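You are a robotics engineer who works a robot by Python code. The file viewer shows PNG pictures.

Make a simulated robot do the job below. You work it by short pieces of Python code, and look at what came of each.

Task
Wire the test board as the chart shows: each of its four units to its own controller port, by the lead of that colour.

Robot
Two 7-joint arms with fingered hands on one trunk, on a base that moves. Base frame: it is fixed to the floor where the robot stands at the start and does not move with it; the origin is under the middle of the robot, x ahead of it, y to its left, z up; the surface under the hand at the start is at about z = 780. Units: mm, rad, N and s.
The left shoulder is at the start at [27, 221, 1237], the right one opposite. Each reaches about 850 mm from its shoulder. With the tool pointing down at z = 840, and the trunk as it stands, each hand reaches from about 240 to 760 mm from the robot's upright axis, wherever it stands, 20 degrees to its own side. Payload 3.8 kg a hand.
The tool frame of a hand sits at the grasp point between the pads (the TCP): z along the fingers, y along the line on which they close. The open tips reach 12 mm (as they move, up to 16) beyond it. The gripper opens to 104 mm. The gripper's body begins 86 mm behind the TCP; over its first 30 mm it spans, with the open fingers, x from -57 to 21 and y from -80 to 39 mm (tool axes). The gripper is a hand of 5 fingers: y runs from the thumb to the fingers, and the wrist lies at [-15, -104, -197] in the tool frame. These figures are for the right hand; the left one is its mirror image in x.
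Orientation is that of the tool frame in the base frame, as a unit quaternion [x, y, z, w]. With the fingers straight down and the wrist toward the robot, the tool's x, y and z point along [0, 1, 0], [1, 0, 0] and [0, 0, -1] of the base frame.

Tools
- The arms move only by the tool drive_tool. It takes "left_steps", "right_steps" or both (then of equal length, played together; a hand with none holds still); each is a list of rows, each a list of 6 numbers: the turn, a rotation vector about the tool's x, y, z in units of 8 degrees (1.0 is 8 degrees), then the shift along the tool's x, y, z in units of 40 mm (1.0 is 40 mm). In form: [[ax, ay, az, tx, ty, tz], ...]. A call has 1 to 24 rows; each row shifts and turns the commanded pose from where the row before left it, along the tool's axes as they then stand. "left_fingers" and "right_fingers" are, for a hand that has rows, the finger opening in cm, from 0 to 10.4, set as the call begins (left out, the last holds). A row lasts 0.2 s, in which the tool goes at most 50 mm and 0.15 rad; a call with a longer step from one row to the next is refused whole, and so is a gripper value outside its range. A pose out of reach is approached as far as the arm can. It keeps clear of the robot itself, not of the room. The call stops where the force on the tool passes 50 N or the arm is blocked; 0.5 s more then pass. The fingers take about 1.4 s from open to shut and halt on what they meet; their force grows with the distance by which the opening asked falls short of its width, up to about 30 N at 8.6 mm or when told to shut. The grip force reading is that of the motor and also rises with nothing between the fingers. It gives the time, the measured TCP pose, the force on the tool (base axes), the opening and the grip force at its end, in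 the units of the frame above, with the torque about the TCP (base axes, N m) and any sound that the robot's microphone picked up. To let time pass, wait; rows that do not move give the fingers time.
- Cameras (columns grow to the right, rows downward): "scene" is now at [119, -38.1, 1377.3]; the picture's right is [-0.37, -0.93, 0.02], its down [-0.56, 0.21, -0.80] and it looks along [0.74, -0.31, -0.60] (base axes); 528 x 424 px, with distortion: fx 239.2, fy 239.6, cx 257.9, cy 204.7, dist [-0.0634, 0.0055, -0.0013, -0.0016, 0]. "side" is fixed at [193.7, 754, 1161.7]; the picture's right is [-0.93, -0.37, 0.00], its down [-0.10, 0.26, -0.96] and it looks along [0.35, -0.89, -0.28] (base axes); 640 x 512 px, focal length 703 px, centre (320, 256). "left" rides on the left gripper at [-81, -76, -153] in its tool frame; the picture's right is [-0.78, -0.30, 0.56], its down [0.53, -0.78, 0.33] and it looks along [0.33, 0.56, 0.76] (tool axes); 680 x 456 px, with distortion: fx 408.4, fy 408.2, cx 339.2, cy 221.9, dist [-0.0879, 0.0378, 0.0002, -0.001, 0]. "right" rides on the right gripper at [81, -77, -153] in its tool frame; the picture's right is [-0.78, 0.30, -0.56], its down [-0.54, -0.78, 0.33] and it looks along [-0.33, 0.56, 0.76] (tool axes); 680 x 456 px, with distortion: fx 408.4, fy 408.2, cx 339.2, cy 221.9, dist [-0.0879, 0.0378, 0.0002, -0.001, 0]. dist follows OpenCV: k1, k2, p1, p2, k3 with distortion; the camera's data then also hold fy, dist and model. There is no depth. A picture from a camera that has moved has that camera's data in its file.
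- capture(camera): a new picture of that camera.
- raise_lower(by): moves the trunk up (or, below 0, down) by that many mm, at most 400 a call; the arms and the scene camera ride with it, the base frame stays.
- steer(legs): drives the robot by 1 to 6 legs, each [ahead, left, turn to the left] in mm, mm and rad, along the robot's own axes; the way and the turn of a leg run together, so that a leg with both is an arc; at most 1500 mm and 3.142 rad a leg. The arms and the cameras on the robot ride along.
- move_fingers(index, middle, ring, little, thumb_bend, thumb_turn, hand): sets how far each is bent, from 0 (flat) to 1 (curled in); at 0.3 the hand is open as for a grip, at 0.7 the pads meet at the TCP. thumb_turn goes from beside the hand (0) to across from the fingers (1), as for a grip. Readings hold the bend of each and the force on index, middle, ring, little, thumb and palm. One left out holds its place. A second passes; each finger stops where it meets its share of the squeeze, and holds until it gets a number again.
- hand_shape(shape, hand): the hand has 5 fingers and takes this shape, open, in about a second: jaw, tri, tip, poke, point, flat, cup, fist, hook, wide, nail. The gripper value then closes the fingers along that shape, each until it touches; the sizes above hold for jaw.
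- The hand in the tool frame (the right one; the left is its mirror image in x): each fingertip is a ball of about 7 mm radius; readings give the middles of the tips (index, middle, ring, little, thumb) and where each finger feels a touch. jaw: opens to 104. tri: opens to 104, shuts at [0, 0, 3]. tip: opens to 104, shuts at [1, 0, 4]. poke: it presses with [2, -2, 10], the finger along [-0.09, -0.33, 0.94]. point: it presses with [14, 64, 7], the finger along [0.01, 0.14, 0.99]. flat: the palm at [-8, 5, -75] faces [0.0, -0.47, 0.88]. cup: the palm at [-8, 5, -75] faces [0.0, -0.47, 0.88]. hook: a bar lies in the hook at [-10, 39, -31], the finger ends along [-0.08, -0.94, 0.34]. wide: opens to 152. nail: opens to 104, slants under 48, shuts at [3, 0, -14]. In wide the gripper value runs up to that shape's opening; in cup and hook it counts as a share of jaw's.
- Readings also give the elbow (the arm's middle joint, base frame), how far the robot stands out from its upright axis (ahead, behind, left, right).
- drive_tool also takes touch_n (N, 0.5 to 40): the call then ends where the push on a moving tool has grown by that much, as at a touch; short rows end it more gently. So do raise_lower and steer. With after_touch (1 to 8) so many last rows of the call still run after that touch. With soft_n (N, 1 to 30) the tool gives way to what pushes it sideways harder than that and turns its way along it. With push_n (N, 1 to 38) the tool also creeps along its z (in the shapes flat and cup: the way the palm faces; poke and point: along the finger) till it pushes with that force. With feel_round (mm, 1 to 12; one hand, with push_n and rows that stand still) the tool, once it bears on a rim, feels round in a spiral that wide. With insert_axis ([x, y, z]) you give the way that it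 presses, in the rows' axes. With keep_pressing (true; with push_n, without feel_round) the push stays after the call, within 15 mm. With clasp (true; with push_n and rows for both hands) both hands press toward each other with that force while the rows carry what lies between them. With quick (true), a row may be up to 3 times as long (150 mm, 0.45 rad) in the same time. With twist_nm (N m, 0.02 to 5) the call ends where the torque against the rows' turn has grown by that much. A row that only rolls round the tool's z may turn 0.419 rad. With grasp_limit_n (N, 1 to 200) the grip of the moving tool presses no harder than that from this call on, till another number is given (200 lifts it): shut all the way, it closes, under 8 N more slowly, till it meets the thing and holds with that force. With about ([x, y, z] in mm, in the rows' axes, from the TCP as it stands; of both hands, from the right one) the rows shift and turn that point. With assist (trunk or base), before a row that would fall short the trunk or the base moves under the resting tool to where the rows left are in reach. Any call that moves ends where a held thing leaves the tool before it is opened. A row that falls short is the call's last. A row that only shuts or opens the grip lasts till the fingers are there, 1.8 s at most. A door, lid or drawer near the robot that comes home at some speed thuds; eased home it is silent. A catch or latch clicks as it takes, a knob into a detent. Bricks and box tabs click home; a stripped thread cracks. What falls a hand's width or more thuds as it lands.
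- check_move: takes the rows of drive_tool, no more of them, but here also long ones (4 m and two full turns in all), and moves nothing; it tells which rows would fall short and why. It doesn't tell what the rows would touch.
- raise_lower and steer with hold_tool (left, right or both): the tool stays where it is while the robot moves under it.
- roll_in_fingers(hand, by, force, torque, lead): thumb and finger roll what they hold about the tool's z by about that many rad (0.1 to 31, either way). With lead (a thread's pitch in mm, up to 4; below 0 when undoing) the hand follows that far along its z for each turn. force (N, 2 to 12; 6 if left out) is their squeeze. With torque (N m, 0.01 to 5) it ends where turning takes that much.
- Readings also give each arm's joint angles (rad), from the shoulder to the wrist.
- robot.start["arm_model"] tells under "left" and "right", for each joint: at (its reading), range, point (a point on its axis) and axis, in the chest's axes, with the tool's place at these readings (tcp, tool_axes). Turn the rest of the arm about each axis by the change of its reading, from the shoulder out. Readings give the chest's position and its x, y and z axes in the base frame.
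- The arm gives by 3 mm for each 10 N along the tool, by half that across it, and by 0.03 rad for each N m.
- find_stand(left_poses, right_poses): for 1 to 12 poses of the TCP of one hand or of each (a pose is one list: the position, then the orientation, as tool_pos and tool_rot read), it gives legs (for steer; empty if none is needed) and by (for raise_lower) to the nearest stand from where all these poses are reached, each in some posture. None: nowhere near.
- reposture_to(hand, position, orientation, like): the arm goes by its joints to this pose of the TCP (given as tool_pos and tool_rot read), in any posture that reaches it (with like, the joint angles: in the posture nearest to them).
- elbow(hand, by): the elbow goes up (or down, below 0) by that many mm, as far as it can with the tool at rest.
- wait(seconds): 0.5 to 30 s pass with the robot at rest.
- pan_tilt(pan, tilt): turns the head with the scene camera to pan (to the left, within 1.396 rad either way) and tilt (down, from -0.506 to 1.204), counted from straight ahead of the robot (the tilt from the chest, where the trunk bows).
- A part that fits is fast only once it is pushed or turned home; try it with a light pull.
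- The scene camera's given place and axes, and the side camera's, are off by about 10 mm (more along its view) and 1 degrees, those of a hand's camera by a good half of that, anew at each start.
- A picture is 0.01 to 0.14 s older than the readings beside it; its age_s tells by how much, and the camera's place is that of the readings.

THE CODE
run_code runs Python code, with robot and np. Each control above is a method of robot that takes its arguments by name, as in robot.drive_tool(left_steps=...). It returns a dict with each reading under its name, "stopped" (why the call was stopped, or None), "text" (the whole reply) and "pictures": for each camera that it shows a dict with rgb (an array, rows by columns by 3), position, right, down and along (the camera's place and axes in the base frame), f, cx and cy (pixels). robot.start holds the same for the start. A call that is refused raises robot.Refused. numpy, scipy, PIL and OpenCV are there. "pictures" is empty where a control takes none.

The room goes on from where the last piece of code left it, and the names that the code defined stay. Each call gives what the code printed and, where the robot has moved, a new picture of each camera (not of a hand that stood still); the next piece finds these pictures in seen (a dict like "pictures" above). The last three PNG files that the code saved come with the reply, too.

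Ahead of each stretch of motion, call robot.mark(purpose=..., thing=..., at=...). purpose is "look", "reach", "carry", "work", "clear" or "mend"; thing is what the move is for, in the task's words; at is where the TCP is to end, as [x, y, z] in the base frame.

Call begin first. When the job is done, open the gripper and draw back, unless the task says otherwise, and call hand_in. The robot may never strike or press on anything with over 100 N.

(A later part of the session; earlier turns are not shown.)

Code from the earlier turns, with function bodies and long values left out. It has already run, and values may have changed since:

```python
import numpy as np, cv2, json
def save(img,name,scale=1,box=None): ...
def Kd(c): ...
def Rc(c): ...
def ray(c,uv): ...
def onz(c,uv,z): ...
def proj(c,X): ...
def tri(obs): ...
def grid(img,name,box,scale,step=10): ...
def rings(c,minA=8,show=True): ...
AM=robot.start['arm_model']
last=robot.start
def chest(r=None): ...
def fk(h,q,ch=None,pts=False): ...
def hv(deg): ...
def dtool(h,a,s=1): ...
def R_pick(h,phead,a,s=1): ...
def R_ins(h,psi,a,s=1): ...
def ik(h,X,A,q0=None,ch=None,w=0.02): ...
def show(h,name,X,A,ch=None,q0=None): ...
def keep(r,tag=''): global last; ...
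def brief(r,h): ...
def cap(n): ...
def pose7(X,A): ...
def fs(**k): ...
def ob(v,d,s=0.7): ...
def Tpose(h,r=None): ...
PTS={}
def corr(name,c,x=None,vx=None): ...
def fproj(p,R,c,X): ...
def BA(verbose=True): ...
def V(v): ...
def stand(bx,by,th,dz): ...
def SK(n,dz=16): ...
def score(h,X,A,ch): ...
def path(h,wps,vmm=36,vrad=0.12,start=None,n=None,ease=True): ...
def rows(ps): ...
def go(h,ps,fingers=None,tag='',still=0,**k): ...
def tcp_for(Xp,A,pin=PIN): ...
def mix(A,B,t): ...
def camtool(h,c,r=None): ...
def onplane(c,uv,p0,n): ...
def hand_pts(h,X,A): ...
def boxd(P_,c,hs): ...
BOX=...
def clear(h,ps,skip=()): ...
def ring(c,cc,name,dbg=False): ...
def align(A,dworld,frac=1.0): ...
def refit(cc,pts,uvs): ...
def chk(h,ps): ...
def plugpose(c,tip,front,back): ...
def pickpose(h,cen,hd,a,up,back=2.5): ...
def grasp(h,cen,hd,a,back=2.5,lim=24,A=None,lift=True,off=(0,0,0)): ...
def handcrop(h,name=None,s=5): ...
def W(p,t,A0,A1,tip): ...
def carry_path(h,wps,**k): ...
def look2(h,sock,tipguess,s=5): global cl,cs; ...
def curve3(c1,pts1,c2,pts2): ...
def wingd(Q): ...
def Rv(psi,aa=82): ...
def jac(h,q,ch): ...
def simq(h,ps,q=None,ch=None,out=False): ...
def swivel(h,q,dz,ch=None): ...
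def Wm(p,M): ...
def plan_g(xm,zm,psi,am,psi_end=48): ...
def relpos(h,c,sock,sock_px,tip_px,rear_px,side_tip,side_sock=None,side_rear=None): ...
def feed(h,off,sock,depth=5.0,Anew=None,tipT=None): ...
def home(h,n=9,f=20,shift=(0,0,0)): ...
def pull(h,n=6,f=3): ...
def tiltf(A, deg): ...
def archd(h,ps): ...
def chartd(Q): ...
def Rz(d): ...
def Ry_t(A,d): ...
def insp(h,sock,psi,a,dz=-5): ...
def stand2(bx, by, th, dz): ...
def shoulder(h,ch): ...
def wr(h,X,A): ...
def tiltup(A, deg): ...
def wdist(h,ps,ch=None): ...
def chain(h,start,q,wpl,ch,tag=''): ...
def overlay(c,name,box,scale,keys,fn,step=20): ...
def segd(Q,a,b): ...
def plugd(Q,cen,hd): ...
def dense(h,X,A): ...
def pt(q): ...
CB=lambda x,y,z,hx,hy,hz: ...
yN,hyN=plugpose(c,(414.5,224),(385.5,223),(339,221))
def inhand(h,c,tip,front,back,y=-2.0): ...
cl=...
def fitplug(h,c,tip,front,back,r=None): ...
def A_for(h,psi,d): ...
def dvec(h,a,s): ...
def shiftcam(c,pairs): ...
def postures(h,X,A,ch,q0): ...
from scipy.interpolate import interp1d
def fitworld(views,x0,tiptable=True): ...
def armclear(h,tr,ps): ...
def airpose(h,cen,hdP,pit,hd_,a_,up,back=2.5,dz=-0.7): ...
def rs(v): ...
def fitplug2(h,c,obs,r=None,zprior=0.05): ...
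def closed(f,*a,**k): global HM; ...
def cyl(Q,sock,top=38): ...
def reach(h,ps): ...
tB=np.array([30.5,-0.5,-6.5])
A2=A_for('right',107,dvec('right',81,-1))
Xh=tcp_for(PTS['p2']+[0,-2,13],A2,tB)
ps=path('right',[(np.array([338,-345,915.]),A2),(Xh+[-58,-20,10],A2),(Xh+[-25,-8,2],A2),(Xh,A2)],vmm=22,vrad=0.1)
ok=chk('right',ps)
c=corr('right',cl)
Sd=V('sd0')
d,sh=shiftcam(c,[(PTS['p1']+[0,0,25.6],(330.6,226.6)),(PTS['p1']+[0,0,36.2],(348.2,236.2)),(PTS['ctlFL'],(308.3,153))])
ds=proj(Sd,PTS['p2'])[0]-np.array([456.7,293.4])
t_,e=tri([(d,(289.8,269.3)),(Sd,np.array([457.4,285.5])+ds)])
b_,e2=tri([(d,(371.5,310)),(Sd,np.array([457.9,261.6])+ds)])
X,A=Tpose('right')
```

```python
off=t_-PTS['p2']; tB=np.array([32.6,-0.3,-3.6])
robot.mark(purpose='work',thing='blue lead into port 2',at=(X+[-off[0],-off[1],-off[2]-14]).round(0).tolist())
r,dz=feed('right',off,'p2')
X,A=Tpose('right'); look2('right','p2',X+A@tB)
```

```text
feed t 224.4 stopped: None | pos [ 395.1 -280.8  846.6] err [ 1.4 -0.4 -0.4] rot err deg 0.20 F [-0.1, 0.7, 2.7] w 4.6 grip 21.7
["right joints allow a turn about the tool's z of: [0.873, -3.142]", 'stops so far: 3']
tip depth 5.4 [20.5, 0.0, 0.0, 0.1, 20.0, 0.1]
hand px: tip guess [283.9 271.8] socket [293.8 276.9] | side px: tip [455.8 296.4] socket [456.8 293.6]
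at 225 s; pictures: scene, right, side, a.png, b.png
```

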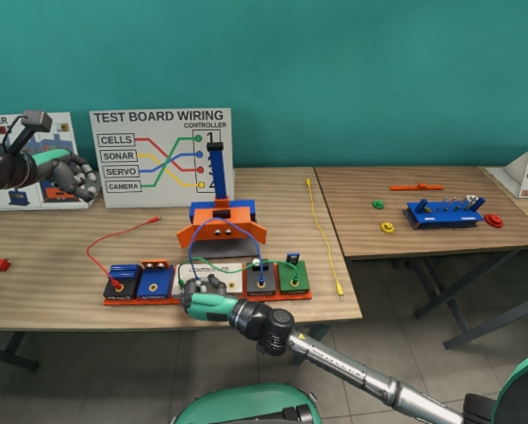

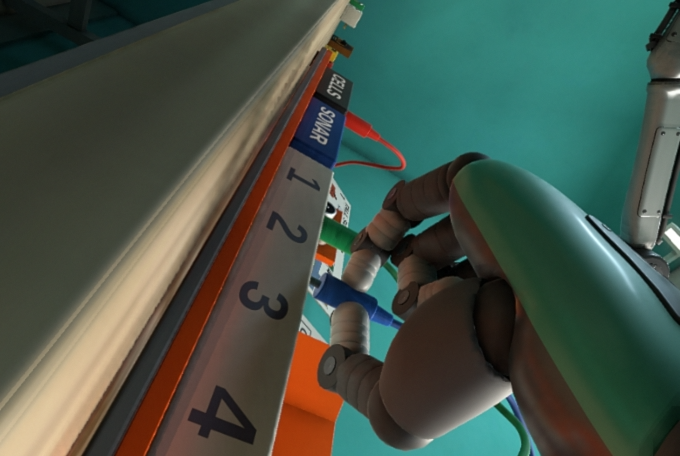

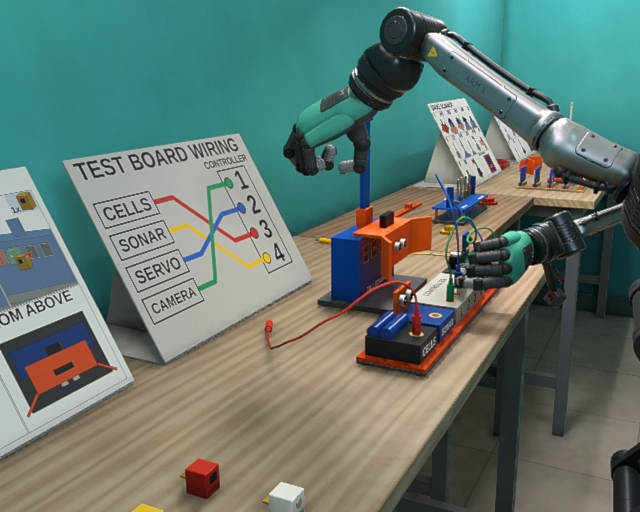

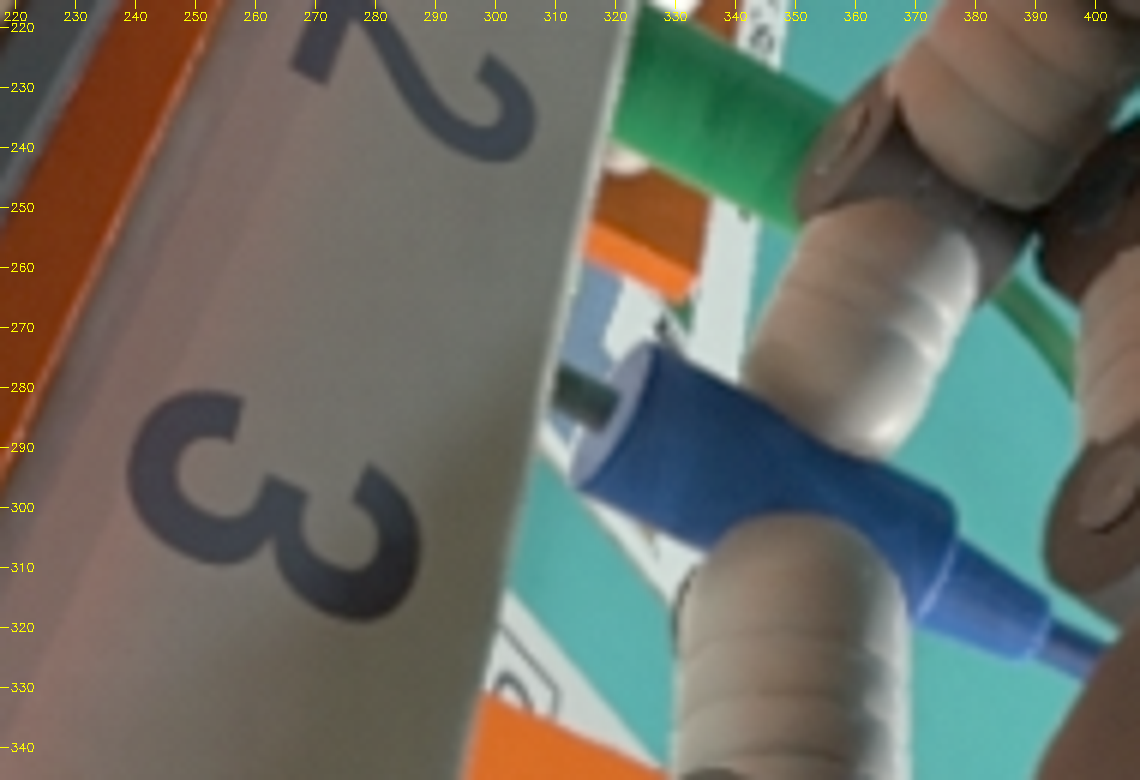

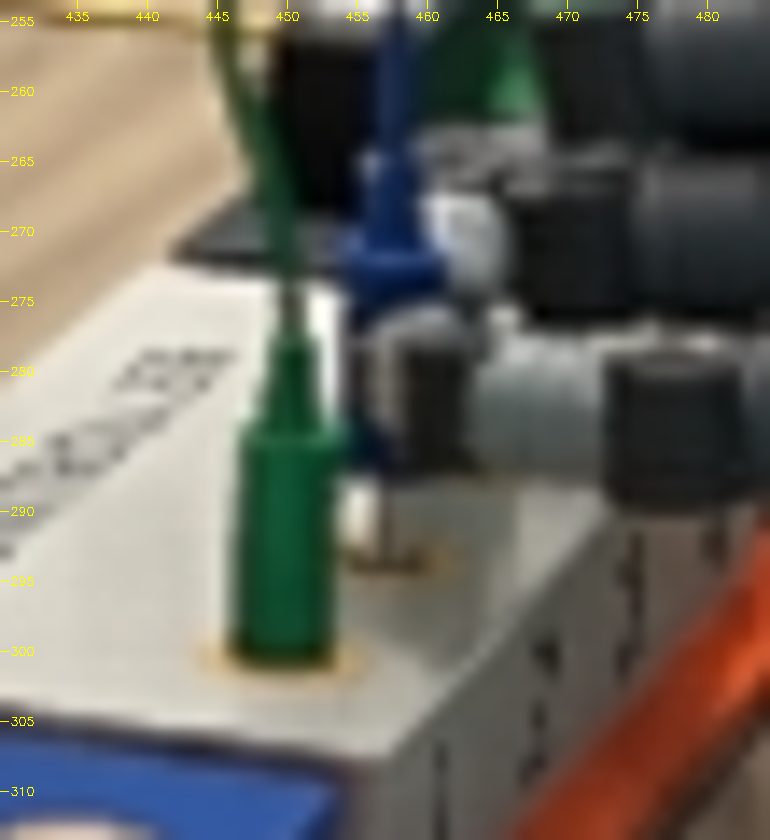

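```python
r=home('right',n=10,f=20)
print(r.get('right_touch'))
X,A=Tpose('right'); look2('right','p2',X+A@tB)
if 'snap' in r['text']:
    r=pull('right')
    cs=cap('side'); grid(cs['rgb'],'c.png',(425,240,495,310),14,5)
```

```text
home t 226.7 None F [-2.0, -1.7, 18.4] [21.4, 0.0, 0.0, 0.1, 22.9, 0.0] moved [ -0.5   1.4 -14.6] ['heard: snap']
[[2.3, 4.0, -11.4], None, None, None, [-2.0, -5.4, -11.9]]
hand px: tip guess [284.9 264.3] socket [324.4 287.7] | side px: tip [455.5 305.6] socket [456.8 293.6]
pull t 228.1 None F [-1.2, 0.8, -5.2] [21.5, 0.1, 0.0, 0.0, 21.4, 0.0] moved [ 1.  -1.6  7.5] []
at 228 s; pictures: scene, right, side, a.png, b.png, c.png
```

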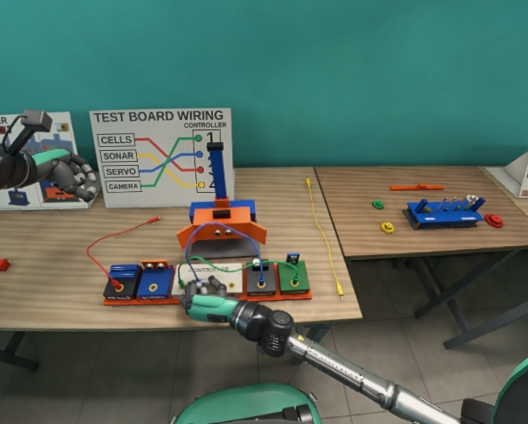

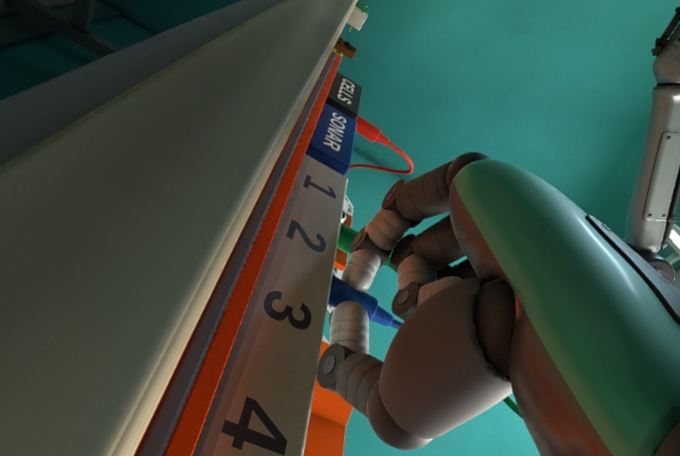

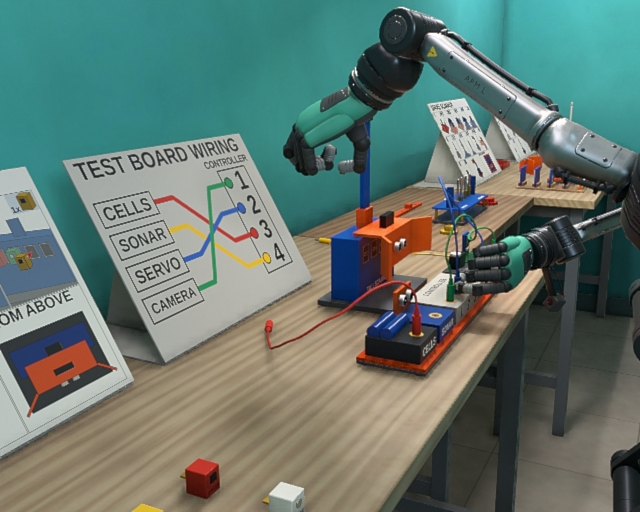

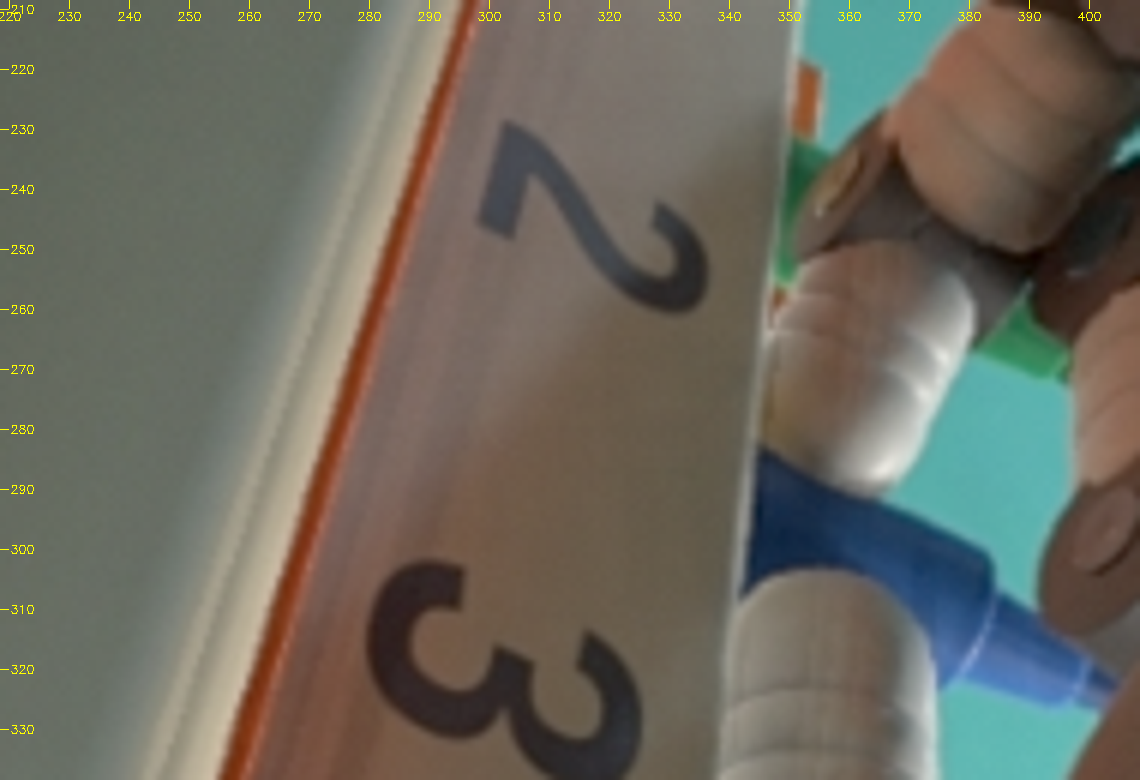

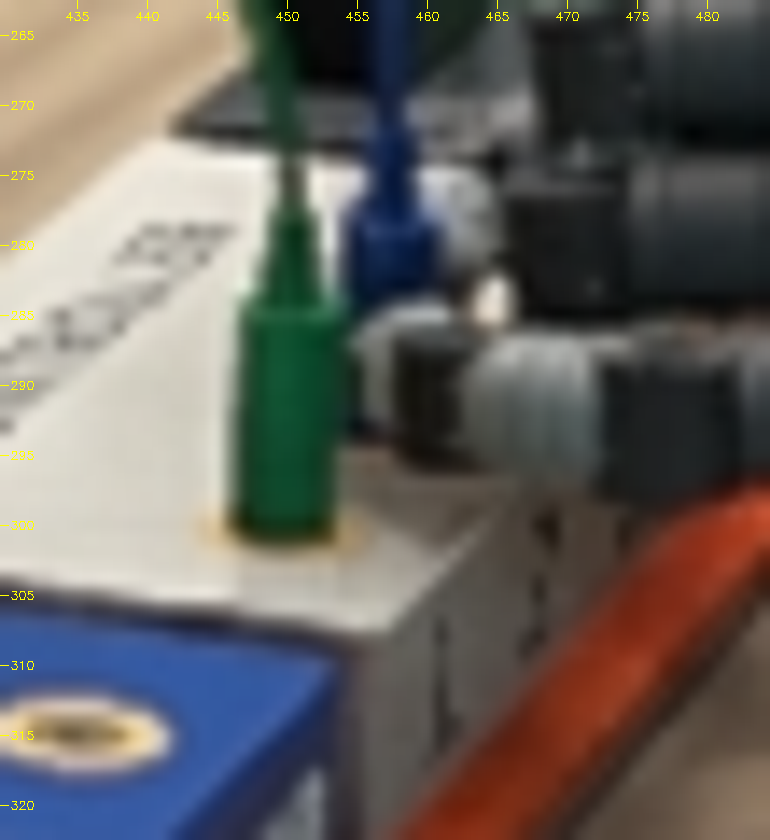

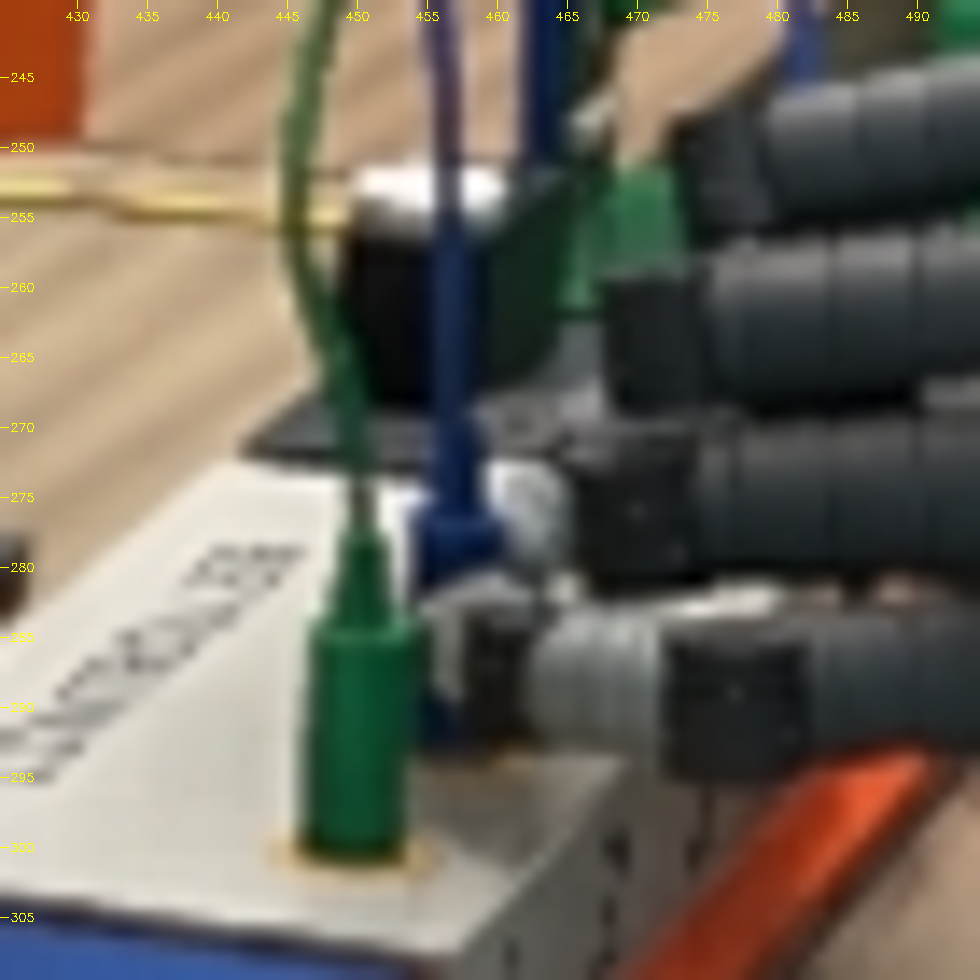

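```python
r=home('right',n=6,f=15)
cs=cap('side'); grid(cs['rgb'],'c.png',(425,240,495,310),14,5)
```

```text
home t 229.5 None F [-1.5, -0.5, 15.9] [21.2, 0.0, 0.1, 0.1, 23.0, 0.1] moved [ 0.2  1.9 -6.7] []
at 230 s; pictures: scene, right, side, c.png
```

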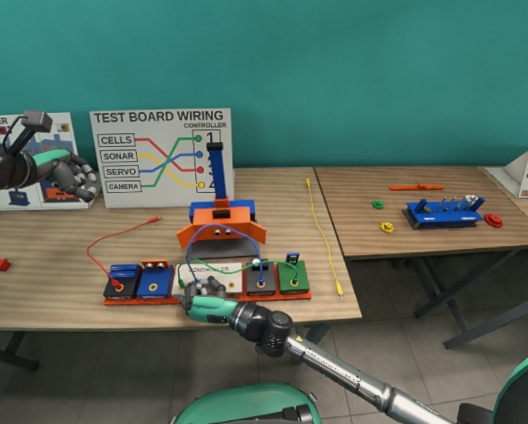

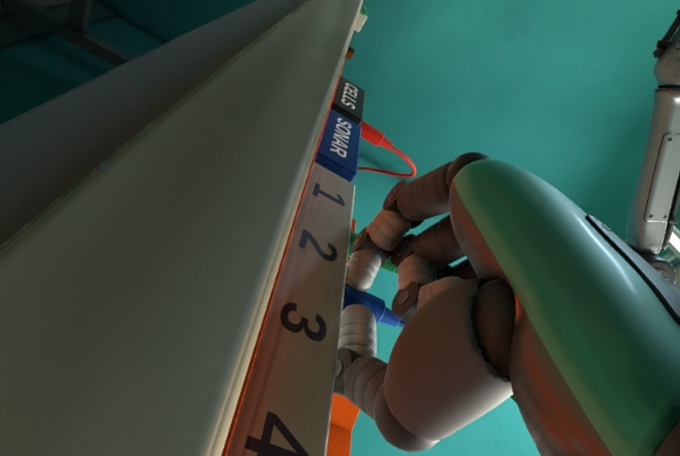

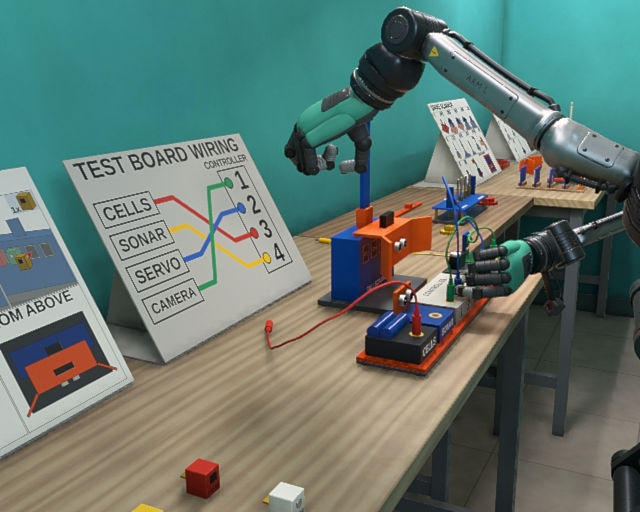

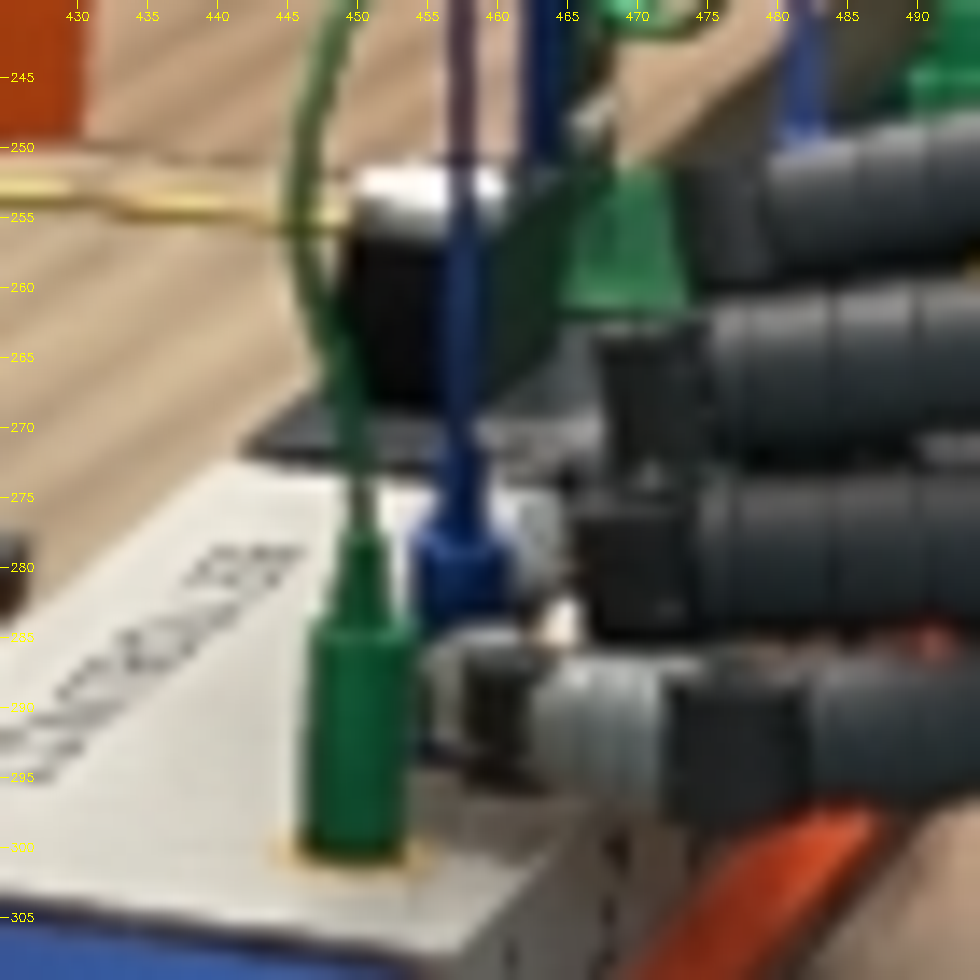

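```python
cl=cap('left'); grid(cl['rgb'],'a.png',(370,245,450,300),12,10)
c=corr('left',cl)
rR,hrR=plugpose(c,(429.5,266.5),(419.5,270.7),(398,279.5))
BOX['blP2']=(PTS['p2']+[0,0,19],np.array([6,6,19.]))
X,A=Tpose('right'); zb=-A[:,2].copy(); zb[2]=0; zb/=np.linalg.norm(zb)
YP=pickpose('right',yN,hyN,80,30)
w1=(X+zb*30+[0,-2,9],A)
wps=[(X+zb*62+[0,-25,28],tiltup(A,3)),(np.array([322,-430,890.]),mix(A,YP[1],0.2)),(np.array([325,-570,895.]),mix(A,YP[1],0.7)),(YP[0]+[0,0,35],YP[1]),YP]
pr=[(X,A),(X+[0,0,2.5],A),(X+[0,0,4],A),(X+[0,0,4],A),(X+zb*12+[0,-1,6],A)]+path('right',wps,start=w1,n=19,ease=True)
rw=np.array(rows(pr)); mr=np.radians(np.linalg.norm(rw[:,:3],axis=1).max()*8); print(len(rw),'max step',np.linalg.norm(rw[:,3:],axis=1).max()*40,mr)
chk('right',pr); tr=simq('right',pr,out=True); clear('right',pr[5:]); print(wdist('right',pr),archd('right',pr)); armclear('right',tr,pr); print([np.round(t[0],1).tolist() for t in tr[::4]]); print([t[1].round(0).tolist() for t in tr[::4]])
```

```text
tip [ 648.2 -157.8  786.5] front [ 644.5 -146.9  786.5] back [ 636.8 -123.5  786.5] centre [ 640.3 -134.1  786.5] heading -71.7
24 max step 32.54187130415618 0.10849778677173205
24 rows: every row is in reach
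end q [1.08, 1.24, -1.64, 1.67, 2.11, -0.92, -1.39] elbow [ 129. -841. 1175.] max err 3 max j2 1.59 min margin 0.13
{'board': (12, 0, 5), 'blP2': (22, 0, 4)}
(286, 461) [25, 24, 24, 24, 31, 29, 28, 34, 39, 49, 60, 51, 52, 53, 58, 58, 61, 65, 69, 72, 73, 71, 70, 73, 73]
arm {}
[[-0.0, 0.4, -0.8, 1.7, -0.8, 0.1, -0.5], [-0.1, 0.5, -0.8, 1.8, -0.8, 0.1, -0.5], [-0.2, 0.9, -0.8, 2.2, -0.6, -0.1, -0.3], [0.2, 1.5, -1.0, 2.4, -0.0, -0.1, -0.1], [1.1, 1.6, -1.6, 2.3, 1.9, -0.4, -1.5], [1.1, 1.4, -1.6, 1.9, 2.1, -0.9, -1.4]]
[[28.0, -671.0, 964.0], [3.0, -685.0, 970.0], [3.0, -798.0, 1052.0], [49.0, -863.0, 1190.0], [45.0, -867.0, 1226.0], [90.0, -859.0, 1205.0]]
at 230 s; pictures: scene, side, a.png
```

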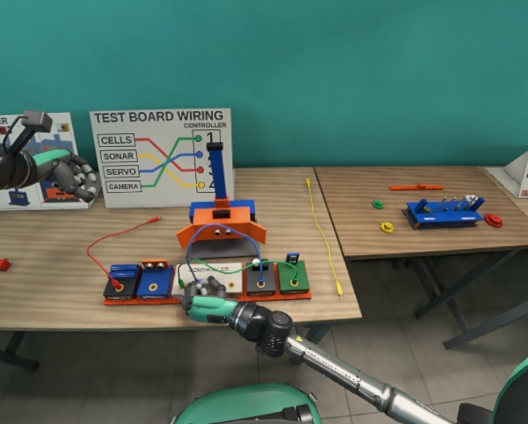

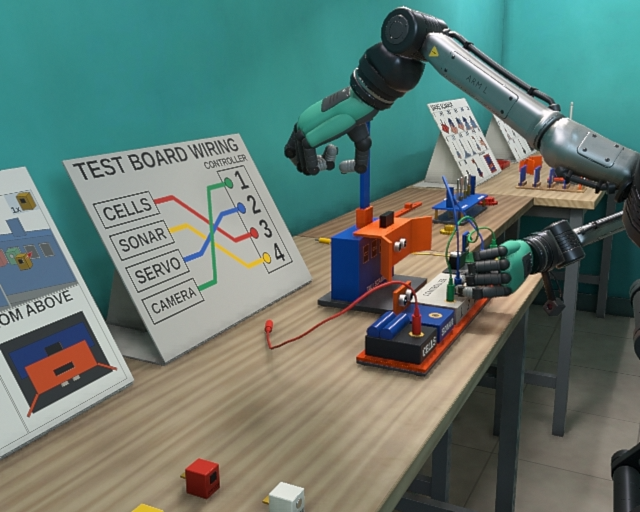

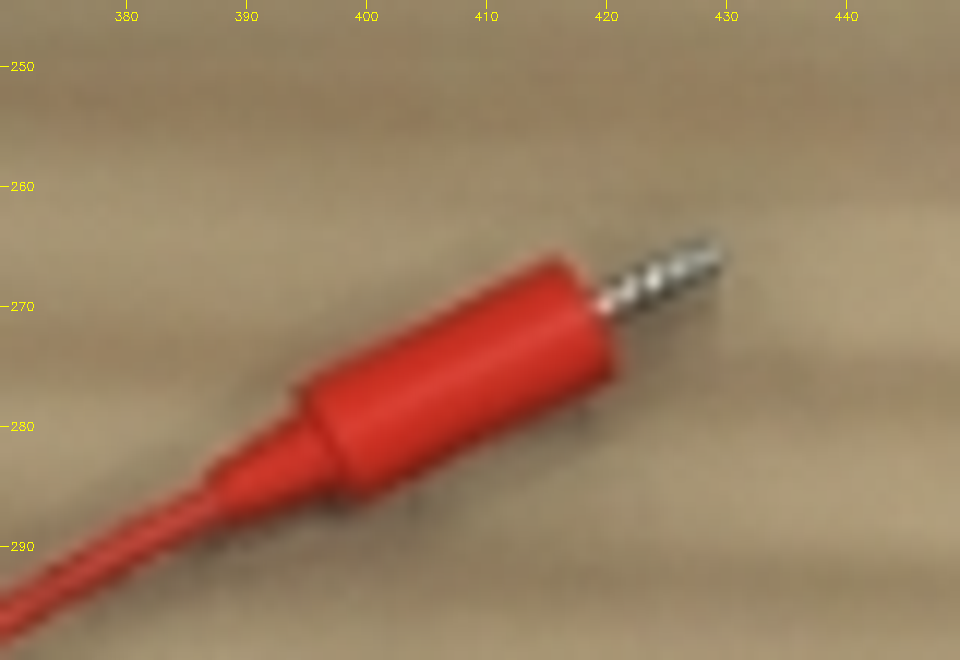

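```python
rR,hrR=plugpose(c,(430,265.3),(418.5,271),(397,281.3))
s12=cap('scene'); grid(s12['rgb'],'a.png',(165,205,315,305),8,10)
cs=cap('side'); grid(cs['rgb'],'b.png',(420,160,520,290),8,10)
```

```text
tip [ 649.5 -158.5  786.5] front [ 644.2 -145.8  786.5] back [ 634.9 -122.3  786.5] centre [ 639.4 -133.7  786.5] heading -68.0
at 230 s; pictures: a.png, b.png
```

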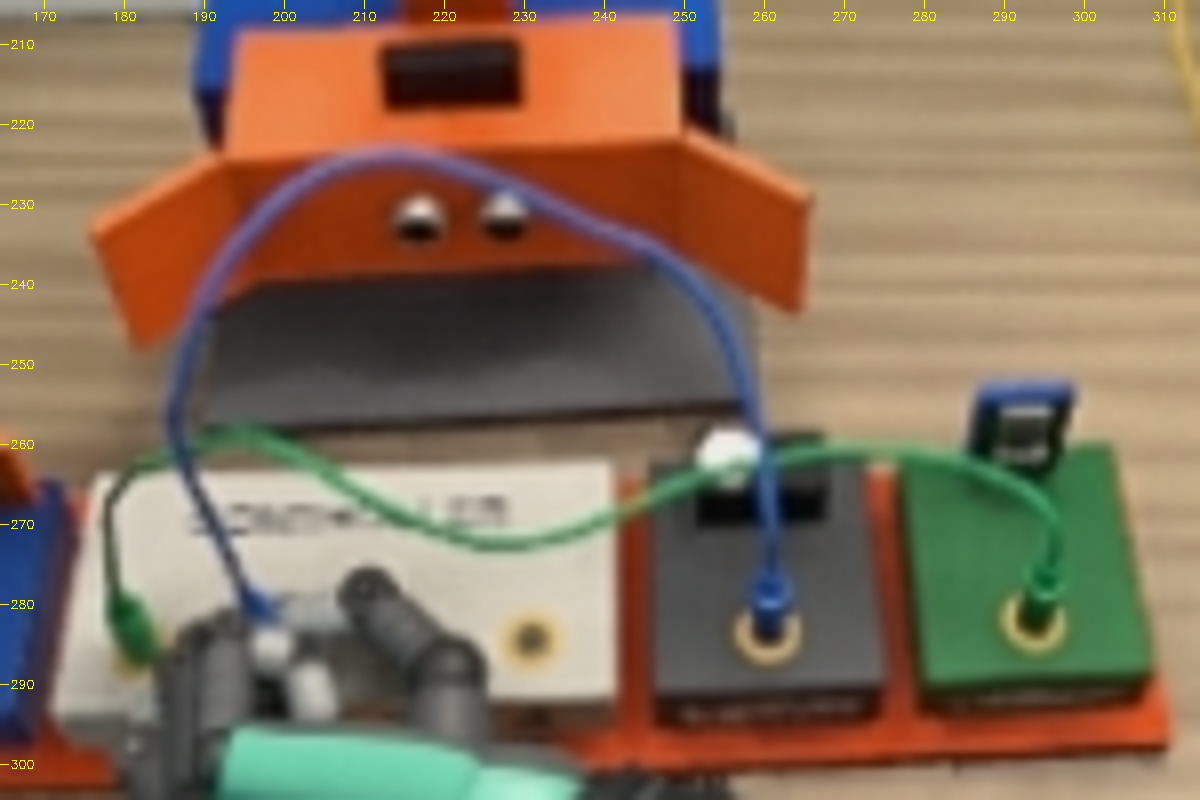

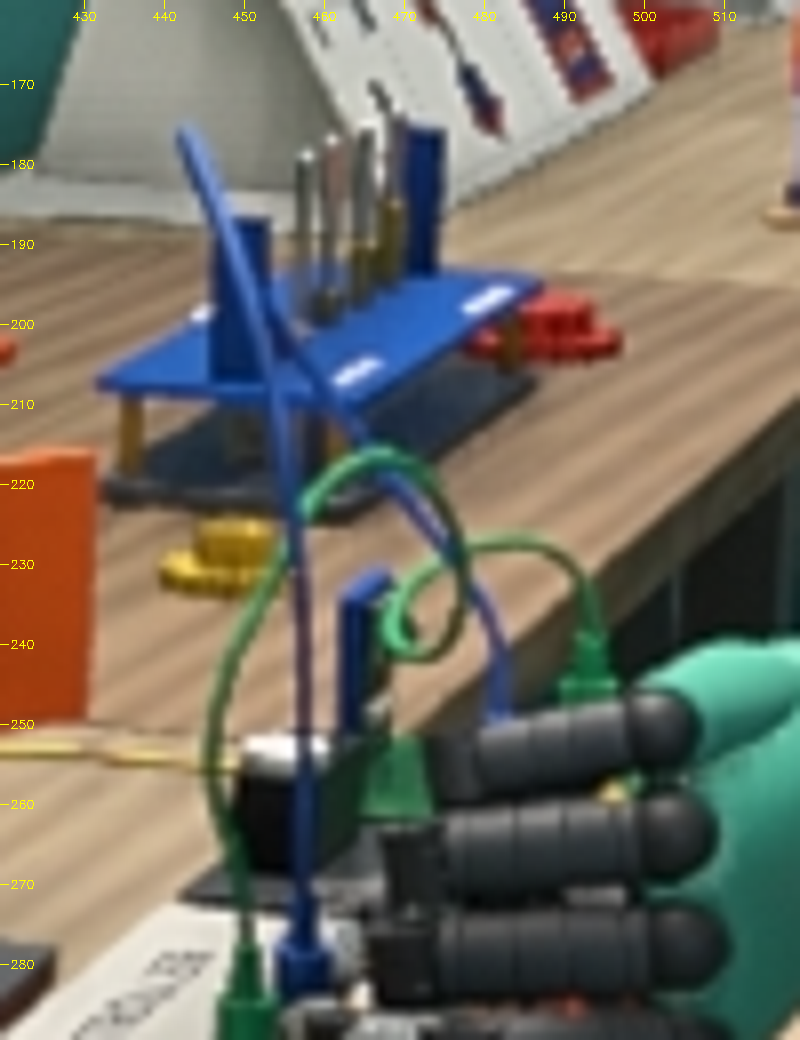

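```python
def dens(P_,n):
    P_=np.array(P_,float); s=np.r_[0,np.cumsum(np.linalg.norm(np.diff(P_,axis=0),axis=1))]; return interp1d(s,P_.T)(np.linspace(0,s[-1],n)).T
def curve3(c1,p1,c2,p2,n=40,m=120):
    a=[ray(c1,u) for u in dens(p1,n)]; b=[ray(c2,u) for u in dens(p2,m)]
    o1,o2=a[0][0],b[0][0]; Va=np.array([x[1] for x in a]); Vb=np.array([x[1] for x in b])
    N=np.cross(Va[:,None],Vb[None]); C=np.abs(N@(o2-o1))/np.linalg.norm(N,axis=2)
    Dp=np.full((n,m),1e9); Dp[0,0]=0; bk=np.zeros((n,m),int)
    for i in range(1,n):
        for j in range(m):
            ks=np.arange(max(0,j-10),j+1); v=Dp[i-1,ks]+0.15*(j-ks-m/n)**2; k=v.argmin(); Dp[i,j]=v[k]+C[i,j]**2; bk[i,j]=ks[k]
    j=m-1; js=[]
    for i in range(n-1,-1,-1): js.append(j); j=bk[i,j]
    js=js[::-1]; U1=dens(p1,n); U2=dens(p2,m)
    out=np.array([tri([(c1,U1[i]),(c2,U2[j])])[0] for i,j in enumerate(js)]); print('max gap %.1f len %.0f'%(max(C[i,j] for i,j in enumerate(js)),np.linalg.norm(np.diff(out,axis=0),axis=1).sum())); return out
S12=corr('scene',s12); Sd=V('sd0')
BLUE=curve3(S12,[(195.5,278),(190,268),(186.5,257),(188,246),(194,235),(203,226),(213,224),(225,227),(237,233),(248,237),(255,245),(259,258),(261,270),(261,276)],Sd,[(457.4,272),(457.3,245),(456,220),(452,200),(447,185),(442.5,175.5),(447,186),(453,199),(461,210),(470,222),(478,232),(482,242),(481.7,249)])
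ARCH=curve3(S12,[(179.5,278),(178.3,269),(182,263),(194,258.7),(203,262),(212,268),(226,272.5),(238,270),(250,265),(262,262),(275,261),(287,263),(294,267),(296.5,272),(295.5,275)],Sd,[(450.3,277),(449,265),(446,252),(449,238),(456,226),(461,219),(466.5,216.5),(473,221),(477.5,231),(476,239),(472,241.8),(468.5,239),(470,233),(477,228),(485,227),(491,230),(493.3,238)])
print(BLUE[::3].round(0).tolist()); print(ARCH[::3].round(0).tolist())
```

```text
max gap 1.2 len 372
max gap 2.4 len 366
[[386.0, -282.0, 855.0], [387.0, -279.0, 900.0], [391.0, -279.0, 938.0], [399.0, -287.0, 965.0], [409.0, -300.0, 983.0], [419.0, -317.0, 993.0], [425.0, -338.0, 992.0], [425.0, -358.0, 980.0], [423.0, -378.0, 965.0], [421.0, -399.0, 948.0], [413.0, -417.0, 930.0], [400.0, -424.0, 910.0], [383.0, -428.0, 889.0], [373.0, -429.0, 856.0]]
[[390.0, -247.0, 857.0], [398.0, -253.0, 890.0], [396.0, -276.0, 915.0], [382.0, -302.0, 936.0], [373.0, -320.0, 929.0], [369.0, -338.0, 912.0], [372.0, -358.0, 892.0], [381.0, -381.0, 880.0], [390.0, -405.0, 877.0], [395.0, -430.0, 877.0], [391.0, -454.0, 883.0], [386.0, -478.0, 882.0], [377.0, -500.0, 878.0], [364.0, -508.0, 858.0]]
at 230 s; pictures: none, as the robot has not moved
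```

```python
CORDS=np.vstack([ARCH,BLUE])
def hclear(h,ps,cords=None,skip=()):
    cords=CORDS if cords is None else cords; m1=999;m2=999
    for X_,A_ in ps:
        Q,r=hand_pts(h,X_,A_)
        m1=min(m1,(np.linalg.norm(Q[:,None]-cords[None],axis=2)-r[:,None]).min())
        for n,(c_,hs) in BOX.items():
            if n not in skip: m2=min(m2,(boxd(Q,c_,hs)-r).min())
    return m1,m2
X,A=Tpose('right'); zb=-A[:,2].copy(); zb[2]=0; zb/=np.linalg.norm(zb)
w1=(X+zb*32+[0,-2,9],A); Xe=np.array([500,-850,950.]); Ae=R_pick('right',25,78)
q0=np.array(last['right_joint angles']); ch=chest(); lo,hi=np.array(AM['right']['range']).T; shR=shoulder('right',ch)
def build(x):
    return [(X+zb*62+[0,-22,24],R_ins('right',x[0],x[1])),(np.array([x[2],-420,x[3]]),R_ins('right',x[4],x[5])),(np.array([x[6],-540,x[7]]),R_ins('right',x[8],x[9])),(np.array([x[10],-690,x[11]]),R_ins('right',x[12],x[13])),(Xe,Ae)]
def cost(x,show=False):
    p=path('right',build(x),start=w1,vmm=46,vrad=0.14,ease=False); t=simq('right',p,q=q0,ch=ch); qs=np.array([a[0] for a in t])
    c1,c2=hclear('right',p[2:]); wd=min(np.linalg.norm(wr('right',*pp)-shR) for pp in p); wx=min(wr('right',*pp)[0] for pp in p)
    dq=np.abs(np.diff(qs,axis=0)).max(); mg=min(np.minimum(q-lo,hi-q).min() for q in qs)
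    J=len(p)+max(0,20-c1)*2+max(0,18-c2)*2+max(0,292-wd)*1+max(0,150-wx)*0.5+max(0,dq-0.2)*60+(40 if qs[-1,5]>0 else 0)+max(0,qs[4:,5].max()+0.2)*30+max(0,qs[:,1].max()-1.5)*50
    if show: print('rows',len(p)-1,'cord %.0f box %.0f wd %.0f wx %.0f dq %.2f margin %.2f'%(c1,c2,wd,wx,dq,mg),'j6',qs[::2,5].round(1).tolist(),'end',qs[-1].round(1).tolist())
    return J
rng=np.random.default_rng(0)
x=np.array([100,78,335,885,85,70,345,900,55,50,430,925,0,20.]); sg=np.array([3,3,6,8,6,6,10,10,8,8,15,12,10,8.])
b=cost(x,True)
for i in range(260):
    y=x+sg*rng.normal(size=14)*(rng.random(14)<0.4); cy=cost(y)
    if cy<b: x,b=y,cy
print(x.round(0).tolist(),b); cost(x,True)
```

```text
rows 25 cord 34 box 44 wd 249 wx 145 dq 0.13 margin 0.00 j6 [-0.1, -0.3, -0.5, -0.7, -0.9, -1.1, -1.2, -1.4, -1.5, -1.5, -1.5, -1.5, -1.5] end [0.4, 0.2, 0.4, 1.7, -0.2, -1.5, 0.7]
[96.0, 78.0, 348.0, 887.0, 78.0, 67.0, 377.0, 908.0, 26.0, 59.0, 438.0, 902.0, 2.0, 34.0] 26.0
rows 25 cord 21 box 37 wd 297 wx 153 dq 0.18 margin 0.17 j6 [-0.0, -0.3, -0.5, -0.7, -0.8, -1.0, -1.1, -1.2, -1.2, -1.3, -1.3, -1.3, -1.4] end [0.6, -0.1, 0.8, 1.7, -0.5, -1.4, 0.3]
at 230 s; pictures: none, as the robot has not moved
```

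```python
def cost2(x,show=False):
    global Xe,Ae
    Xe=np.array([x[14],x[15],x[16]]); Ae=R_pick('right',x[17],x[18])
    p=path('right',build(x),start=w1,vmm=46,vrad=0.14,ease=False); t=simq('right',p,q=q0,ch=ch); qs=np.array([a[0] for a in t])
    c1,c2=hclear('right',p[2:]); wd=min(np.linalg.norm(wr('right',*pp)-shR) for pp in p); wx=min(wr('right',*pp)[0] for pp in p)
    dq=np.abs(np.diff(qs,axis=0)).max(); mg=min(np.minimum(q-lo,hi-q).min() for q in qs); el=t[-1][1]; we=wr('right',Xe,Ae)
    J=len(p)+max(0,20-c1)*2+max(0,18-c2)*2+max(0,292-wd)*1+max(0,150-wx)*0.5+max(0,dq-0.2)*60+(40 if qs[-1,5]>0 else 0)+max(0,qs[4:,5].max()+0.2)*30+max(0,qs[:,1].max()-1.5)*50+max(0,el[1]+760)*0.2+max(0,we[1]+800)*0.2+max(0,930-Xe[2])
    if show: print('rows',len(p)-1,'cord %.0f box %.0f wd %.0f wx %.0f dq %.2f margin %.2f'%(c1,c2,wd,wx,dq,mg),'j6',qs[::2,5].round(1).tolist(),'end',qs[-1].round(1).tolist(),'elbow',el.round(0),'wrist',we.round(0))
    return J
x=np.r_[x,470,-860,940,70,90]; sg=np.r_[sg,15,15,8,8,6]; x[4]=88; x[8]=60; x[12]=25
b=cost2(x,True)
for i in range(400):
    y=x+sg*rng.normal(size=19)*(rng.random(19)<0.3); cy=cost2(y)
    if cy<b: x,b=y,cy
print(x.round(0).tolist(),b); cost2(x,True)
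```

```text
rows 20 cord 27 box 40 wd 273 wx 159 dq 0.16 margin 0.08 j6 [-0.0, -0.3, -0.5, -0.7, -0.8, -1.0, -1.1, -1.1, -1.2, -1.3] end [0.1, 0.7, 0.3, 1.7, 0.6, -1.3, 0.2] elbow [  62. -775. 1029.] wrist [ 367. -839. 1137.]
[102.0, 81.0, 349.0, 871.0, 81.0, 70.0, 376.0, 903.0, 76.0, 70.0, 432.0, 891.0, 31.0, 23.0, 496.0, -888.0, 958.0, 85.0, 96.0] 21.0
rows 20 cord 23 box 29 wd 292 wx 155 dq 0.17 margin 0.15 j6 [0.1, -0.2, -0.3, -0.2, -0.4, -0.6, -0.8, -0.9, -0.9, -1.0] end [0.2, 1.2, -0.0, 1.6, 1.0, -1.0, 0.1] elbow [  65. -845. 1133.] wrist [ 393. -872. 1156.]
at 230 s; pictures: none, as the robot has not moved
```

```python
pr=[(X,A),(X+[0,0,2.5],A),(X+[0,0,4],A),(X+zb*13+[0,-1,6],A)]+path('right',build(x),start=w1,n=20,ease=False)
rw=np.array(rows(pr)); mr=np.radians(np.linalg.norm(rw[:,:3],axis=1).max()*8); ms=np.linalg.norm(rw[:,3:],axis=1).max()*40; print(len(rw),ms,mr)
XL,AL=Tpose('left'); Xp,Ap=pickpose('left',rR,hrR,63,24)
pl=[(XL,AL)]*15+path('left',[(Xp+[-22,4,70],mix(AL,Ap,0.8)),(Xp,Ap)],n=10)
simq('left',pl,out=True); Q,rr=hand_pts('left',*pickpose('left',rR,hrR,63,0)); print('chart',(chartd(Q)-rr).min(),len(pl),len(pr))
r=robot.check_move(left_steps=rows(pl),right_steps=rows(pr)); print(r['text'].split('\n')[0])
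if 'every row is in reach' in r['text'] and mr<0.15 and ms<50:
    robot.mark(purpose='clear',thing='blue lead at port 2',at=Xe.round(0).tolist())
    r=keep(robot.drive_tool(left_steps=rows(pl),right_steps=rows(pr),left_fingers=2.4,right_fingers=1.8),'clear R')
    print(r['time_s'],r['stopped'],r['left_tool_pos'],r['right_tool_pos'],r['right_joint angles'],r['right_elbow'],r['left_elbow'],[l for l in r['text'].split('\n') if 'heard' in l])
    cl=handcrop('left','a.png',6)
    s12=cap('scene'); grid(s12['rgb'],'b.png',(100,205,360,315),5,20)
    cs=cap('side'); grid(cs['rgb'],'c.png',(400,160,530,350),6,10)
```

```text
24 43.18518034995102 0.14394943395294027
end q [0.57, 0.38, -0.42, 1.12, 0.5, -0.73, 0.74] elbow [ 183.  -35. 1014.] max err 0 max j2 0.77 min margin 0.52
chart 20.521687554055568 26 25
Traceback (most recent call last):
  File "code169", line 6, in <module>
    r=robot.check_move(left_steps=rows(pl),right_steps=rows(pr)); print(r['text'].split('\n')[0])
Refused: the rows must be a list of 1 to 24 entries
at 230 s; pictures: none, as the robot has not moved
```

```python
pl=pl[1:]
r=robot.check_move(left_steps=rows(pl),right_steps=rows(pr)); print(r['text'].split('\n')[0])
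if 'every row is in reach' in r['text'] and mr<0.15 and ms<50:
    robot.mark(purpose='clear',thing='blue lead at port 2',at=Xe.round(0).tolist())
    r=keep(robot.drive_tool(left_steps=rows(pl),right_steps=rows(pr),left_fingers=2.4,right_fingers=1.8),'clear R')
    print(r['time_s'],r['stopped'],r['left_tool_pos'],r['right_tool_pos'],r['right_joint angles'],r['right_elbow'],r['left_elbow'],[l for l in r['text'].split('\n') if 'heard' in l])
    cl=handcrop('left','a.png',6)
    s12=cap('scene'); grid(s12['rgb'],'b.png',(100,205,360,315),5,20)
    cs=cap('side'); grid(cs['rgb'],'c.png',(400,160,530,350),6,10)
```

```text
every row is in reach
234.9 None [642.5, -135.2, 797.7] [491.2, -888.7, 955.7] [0.108, 1.131, 0.087, 1.599, 0.965, -1.08, 0.065] [62.3, -837.4, 1120.7] [183.6, -35.6, 1012.9] []
at 235 s; pictures: scene, right, left, side, a.png, b.png, c.png
```

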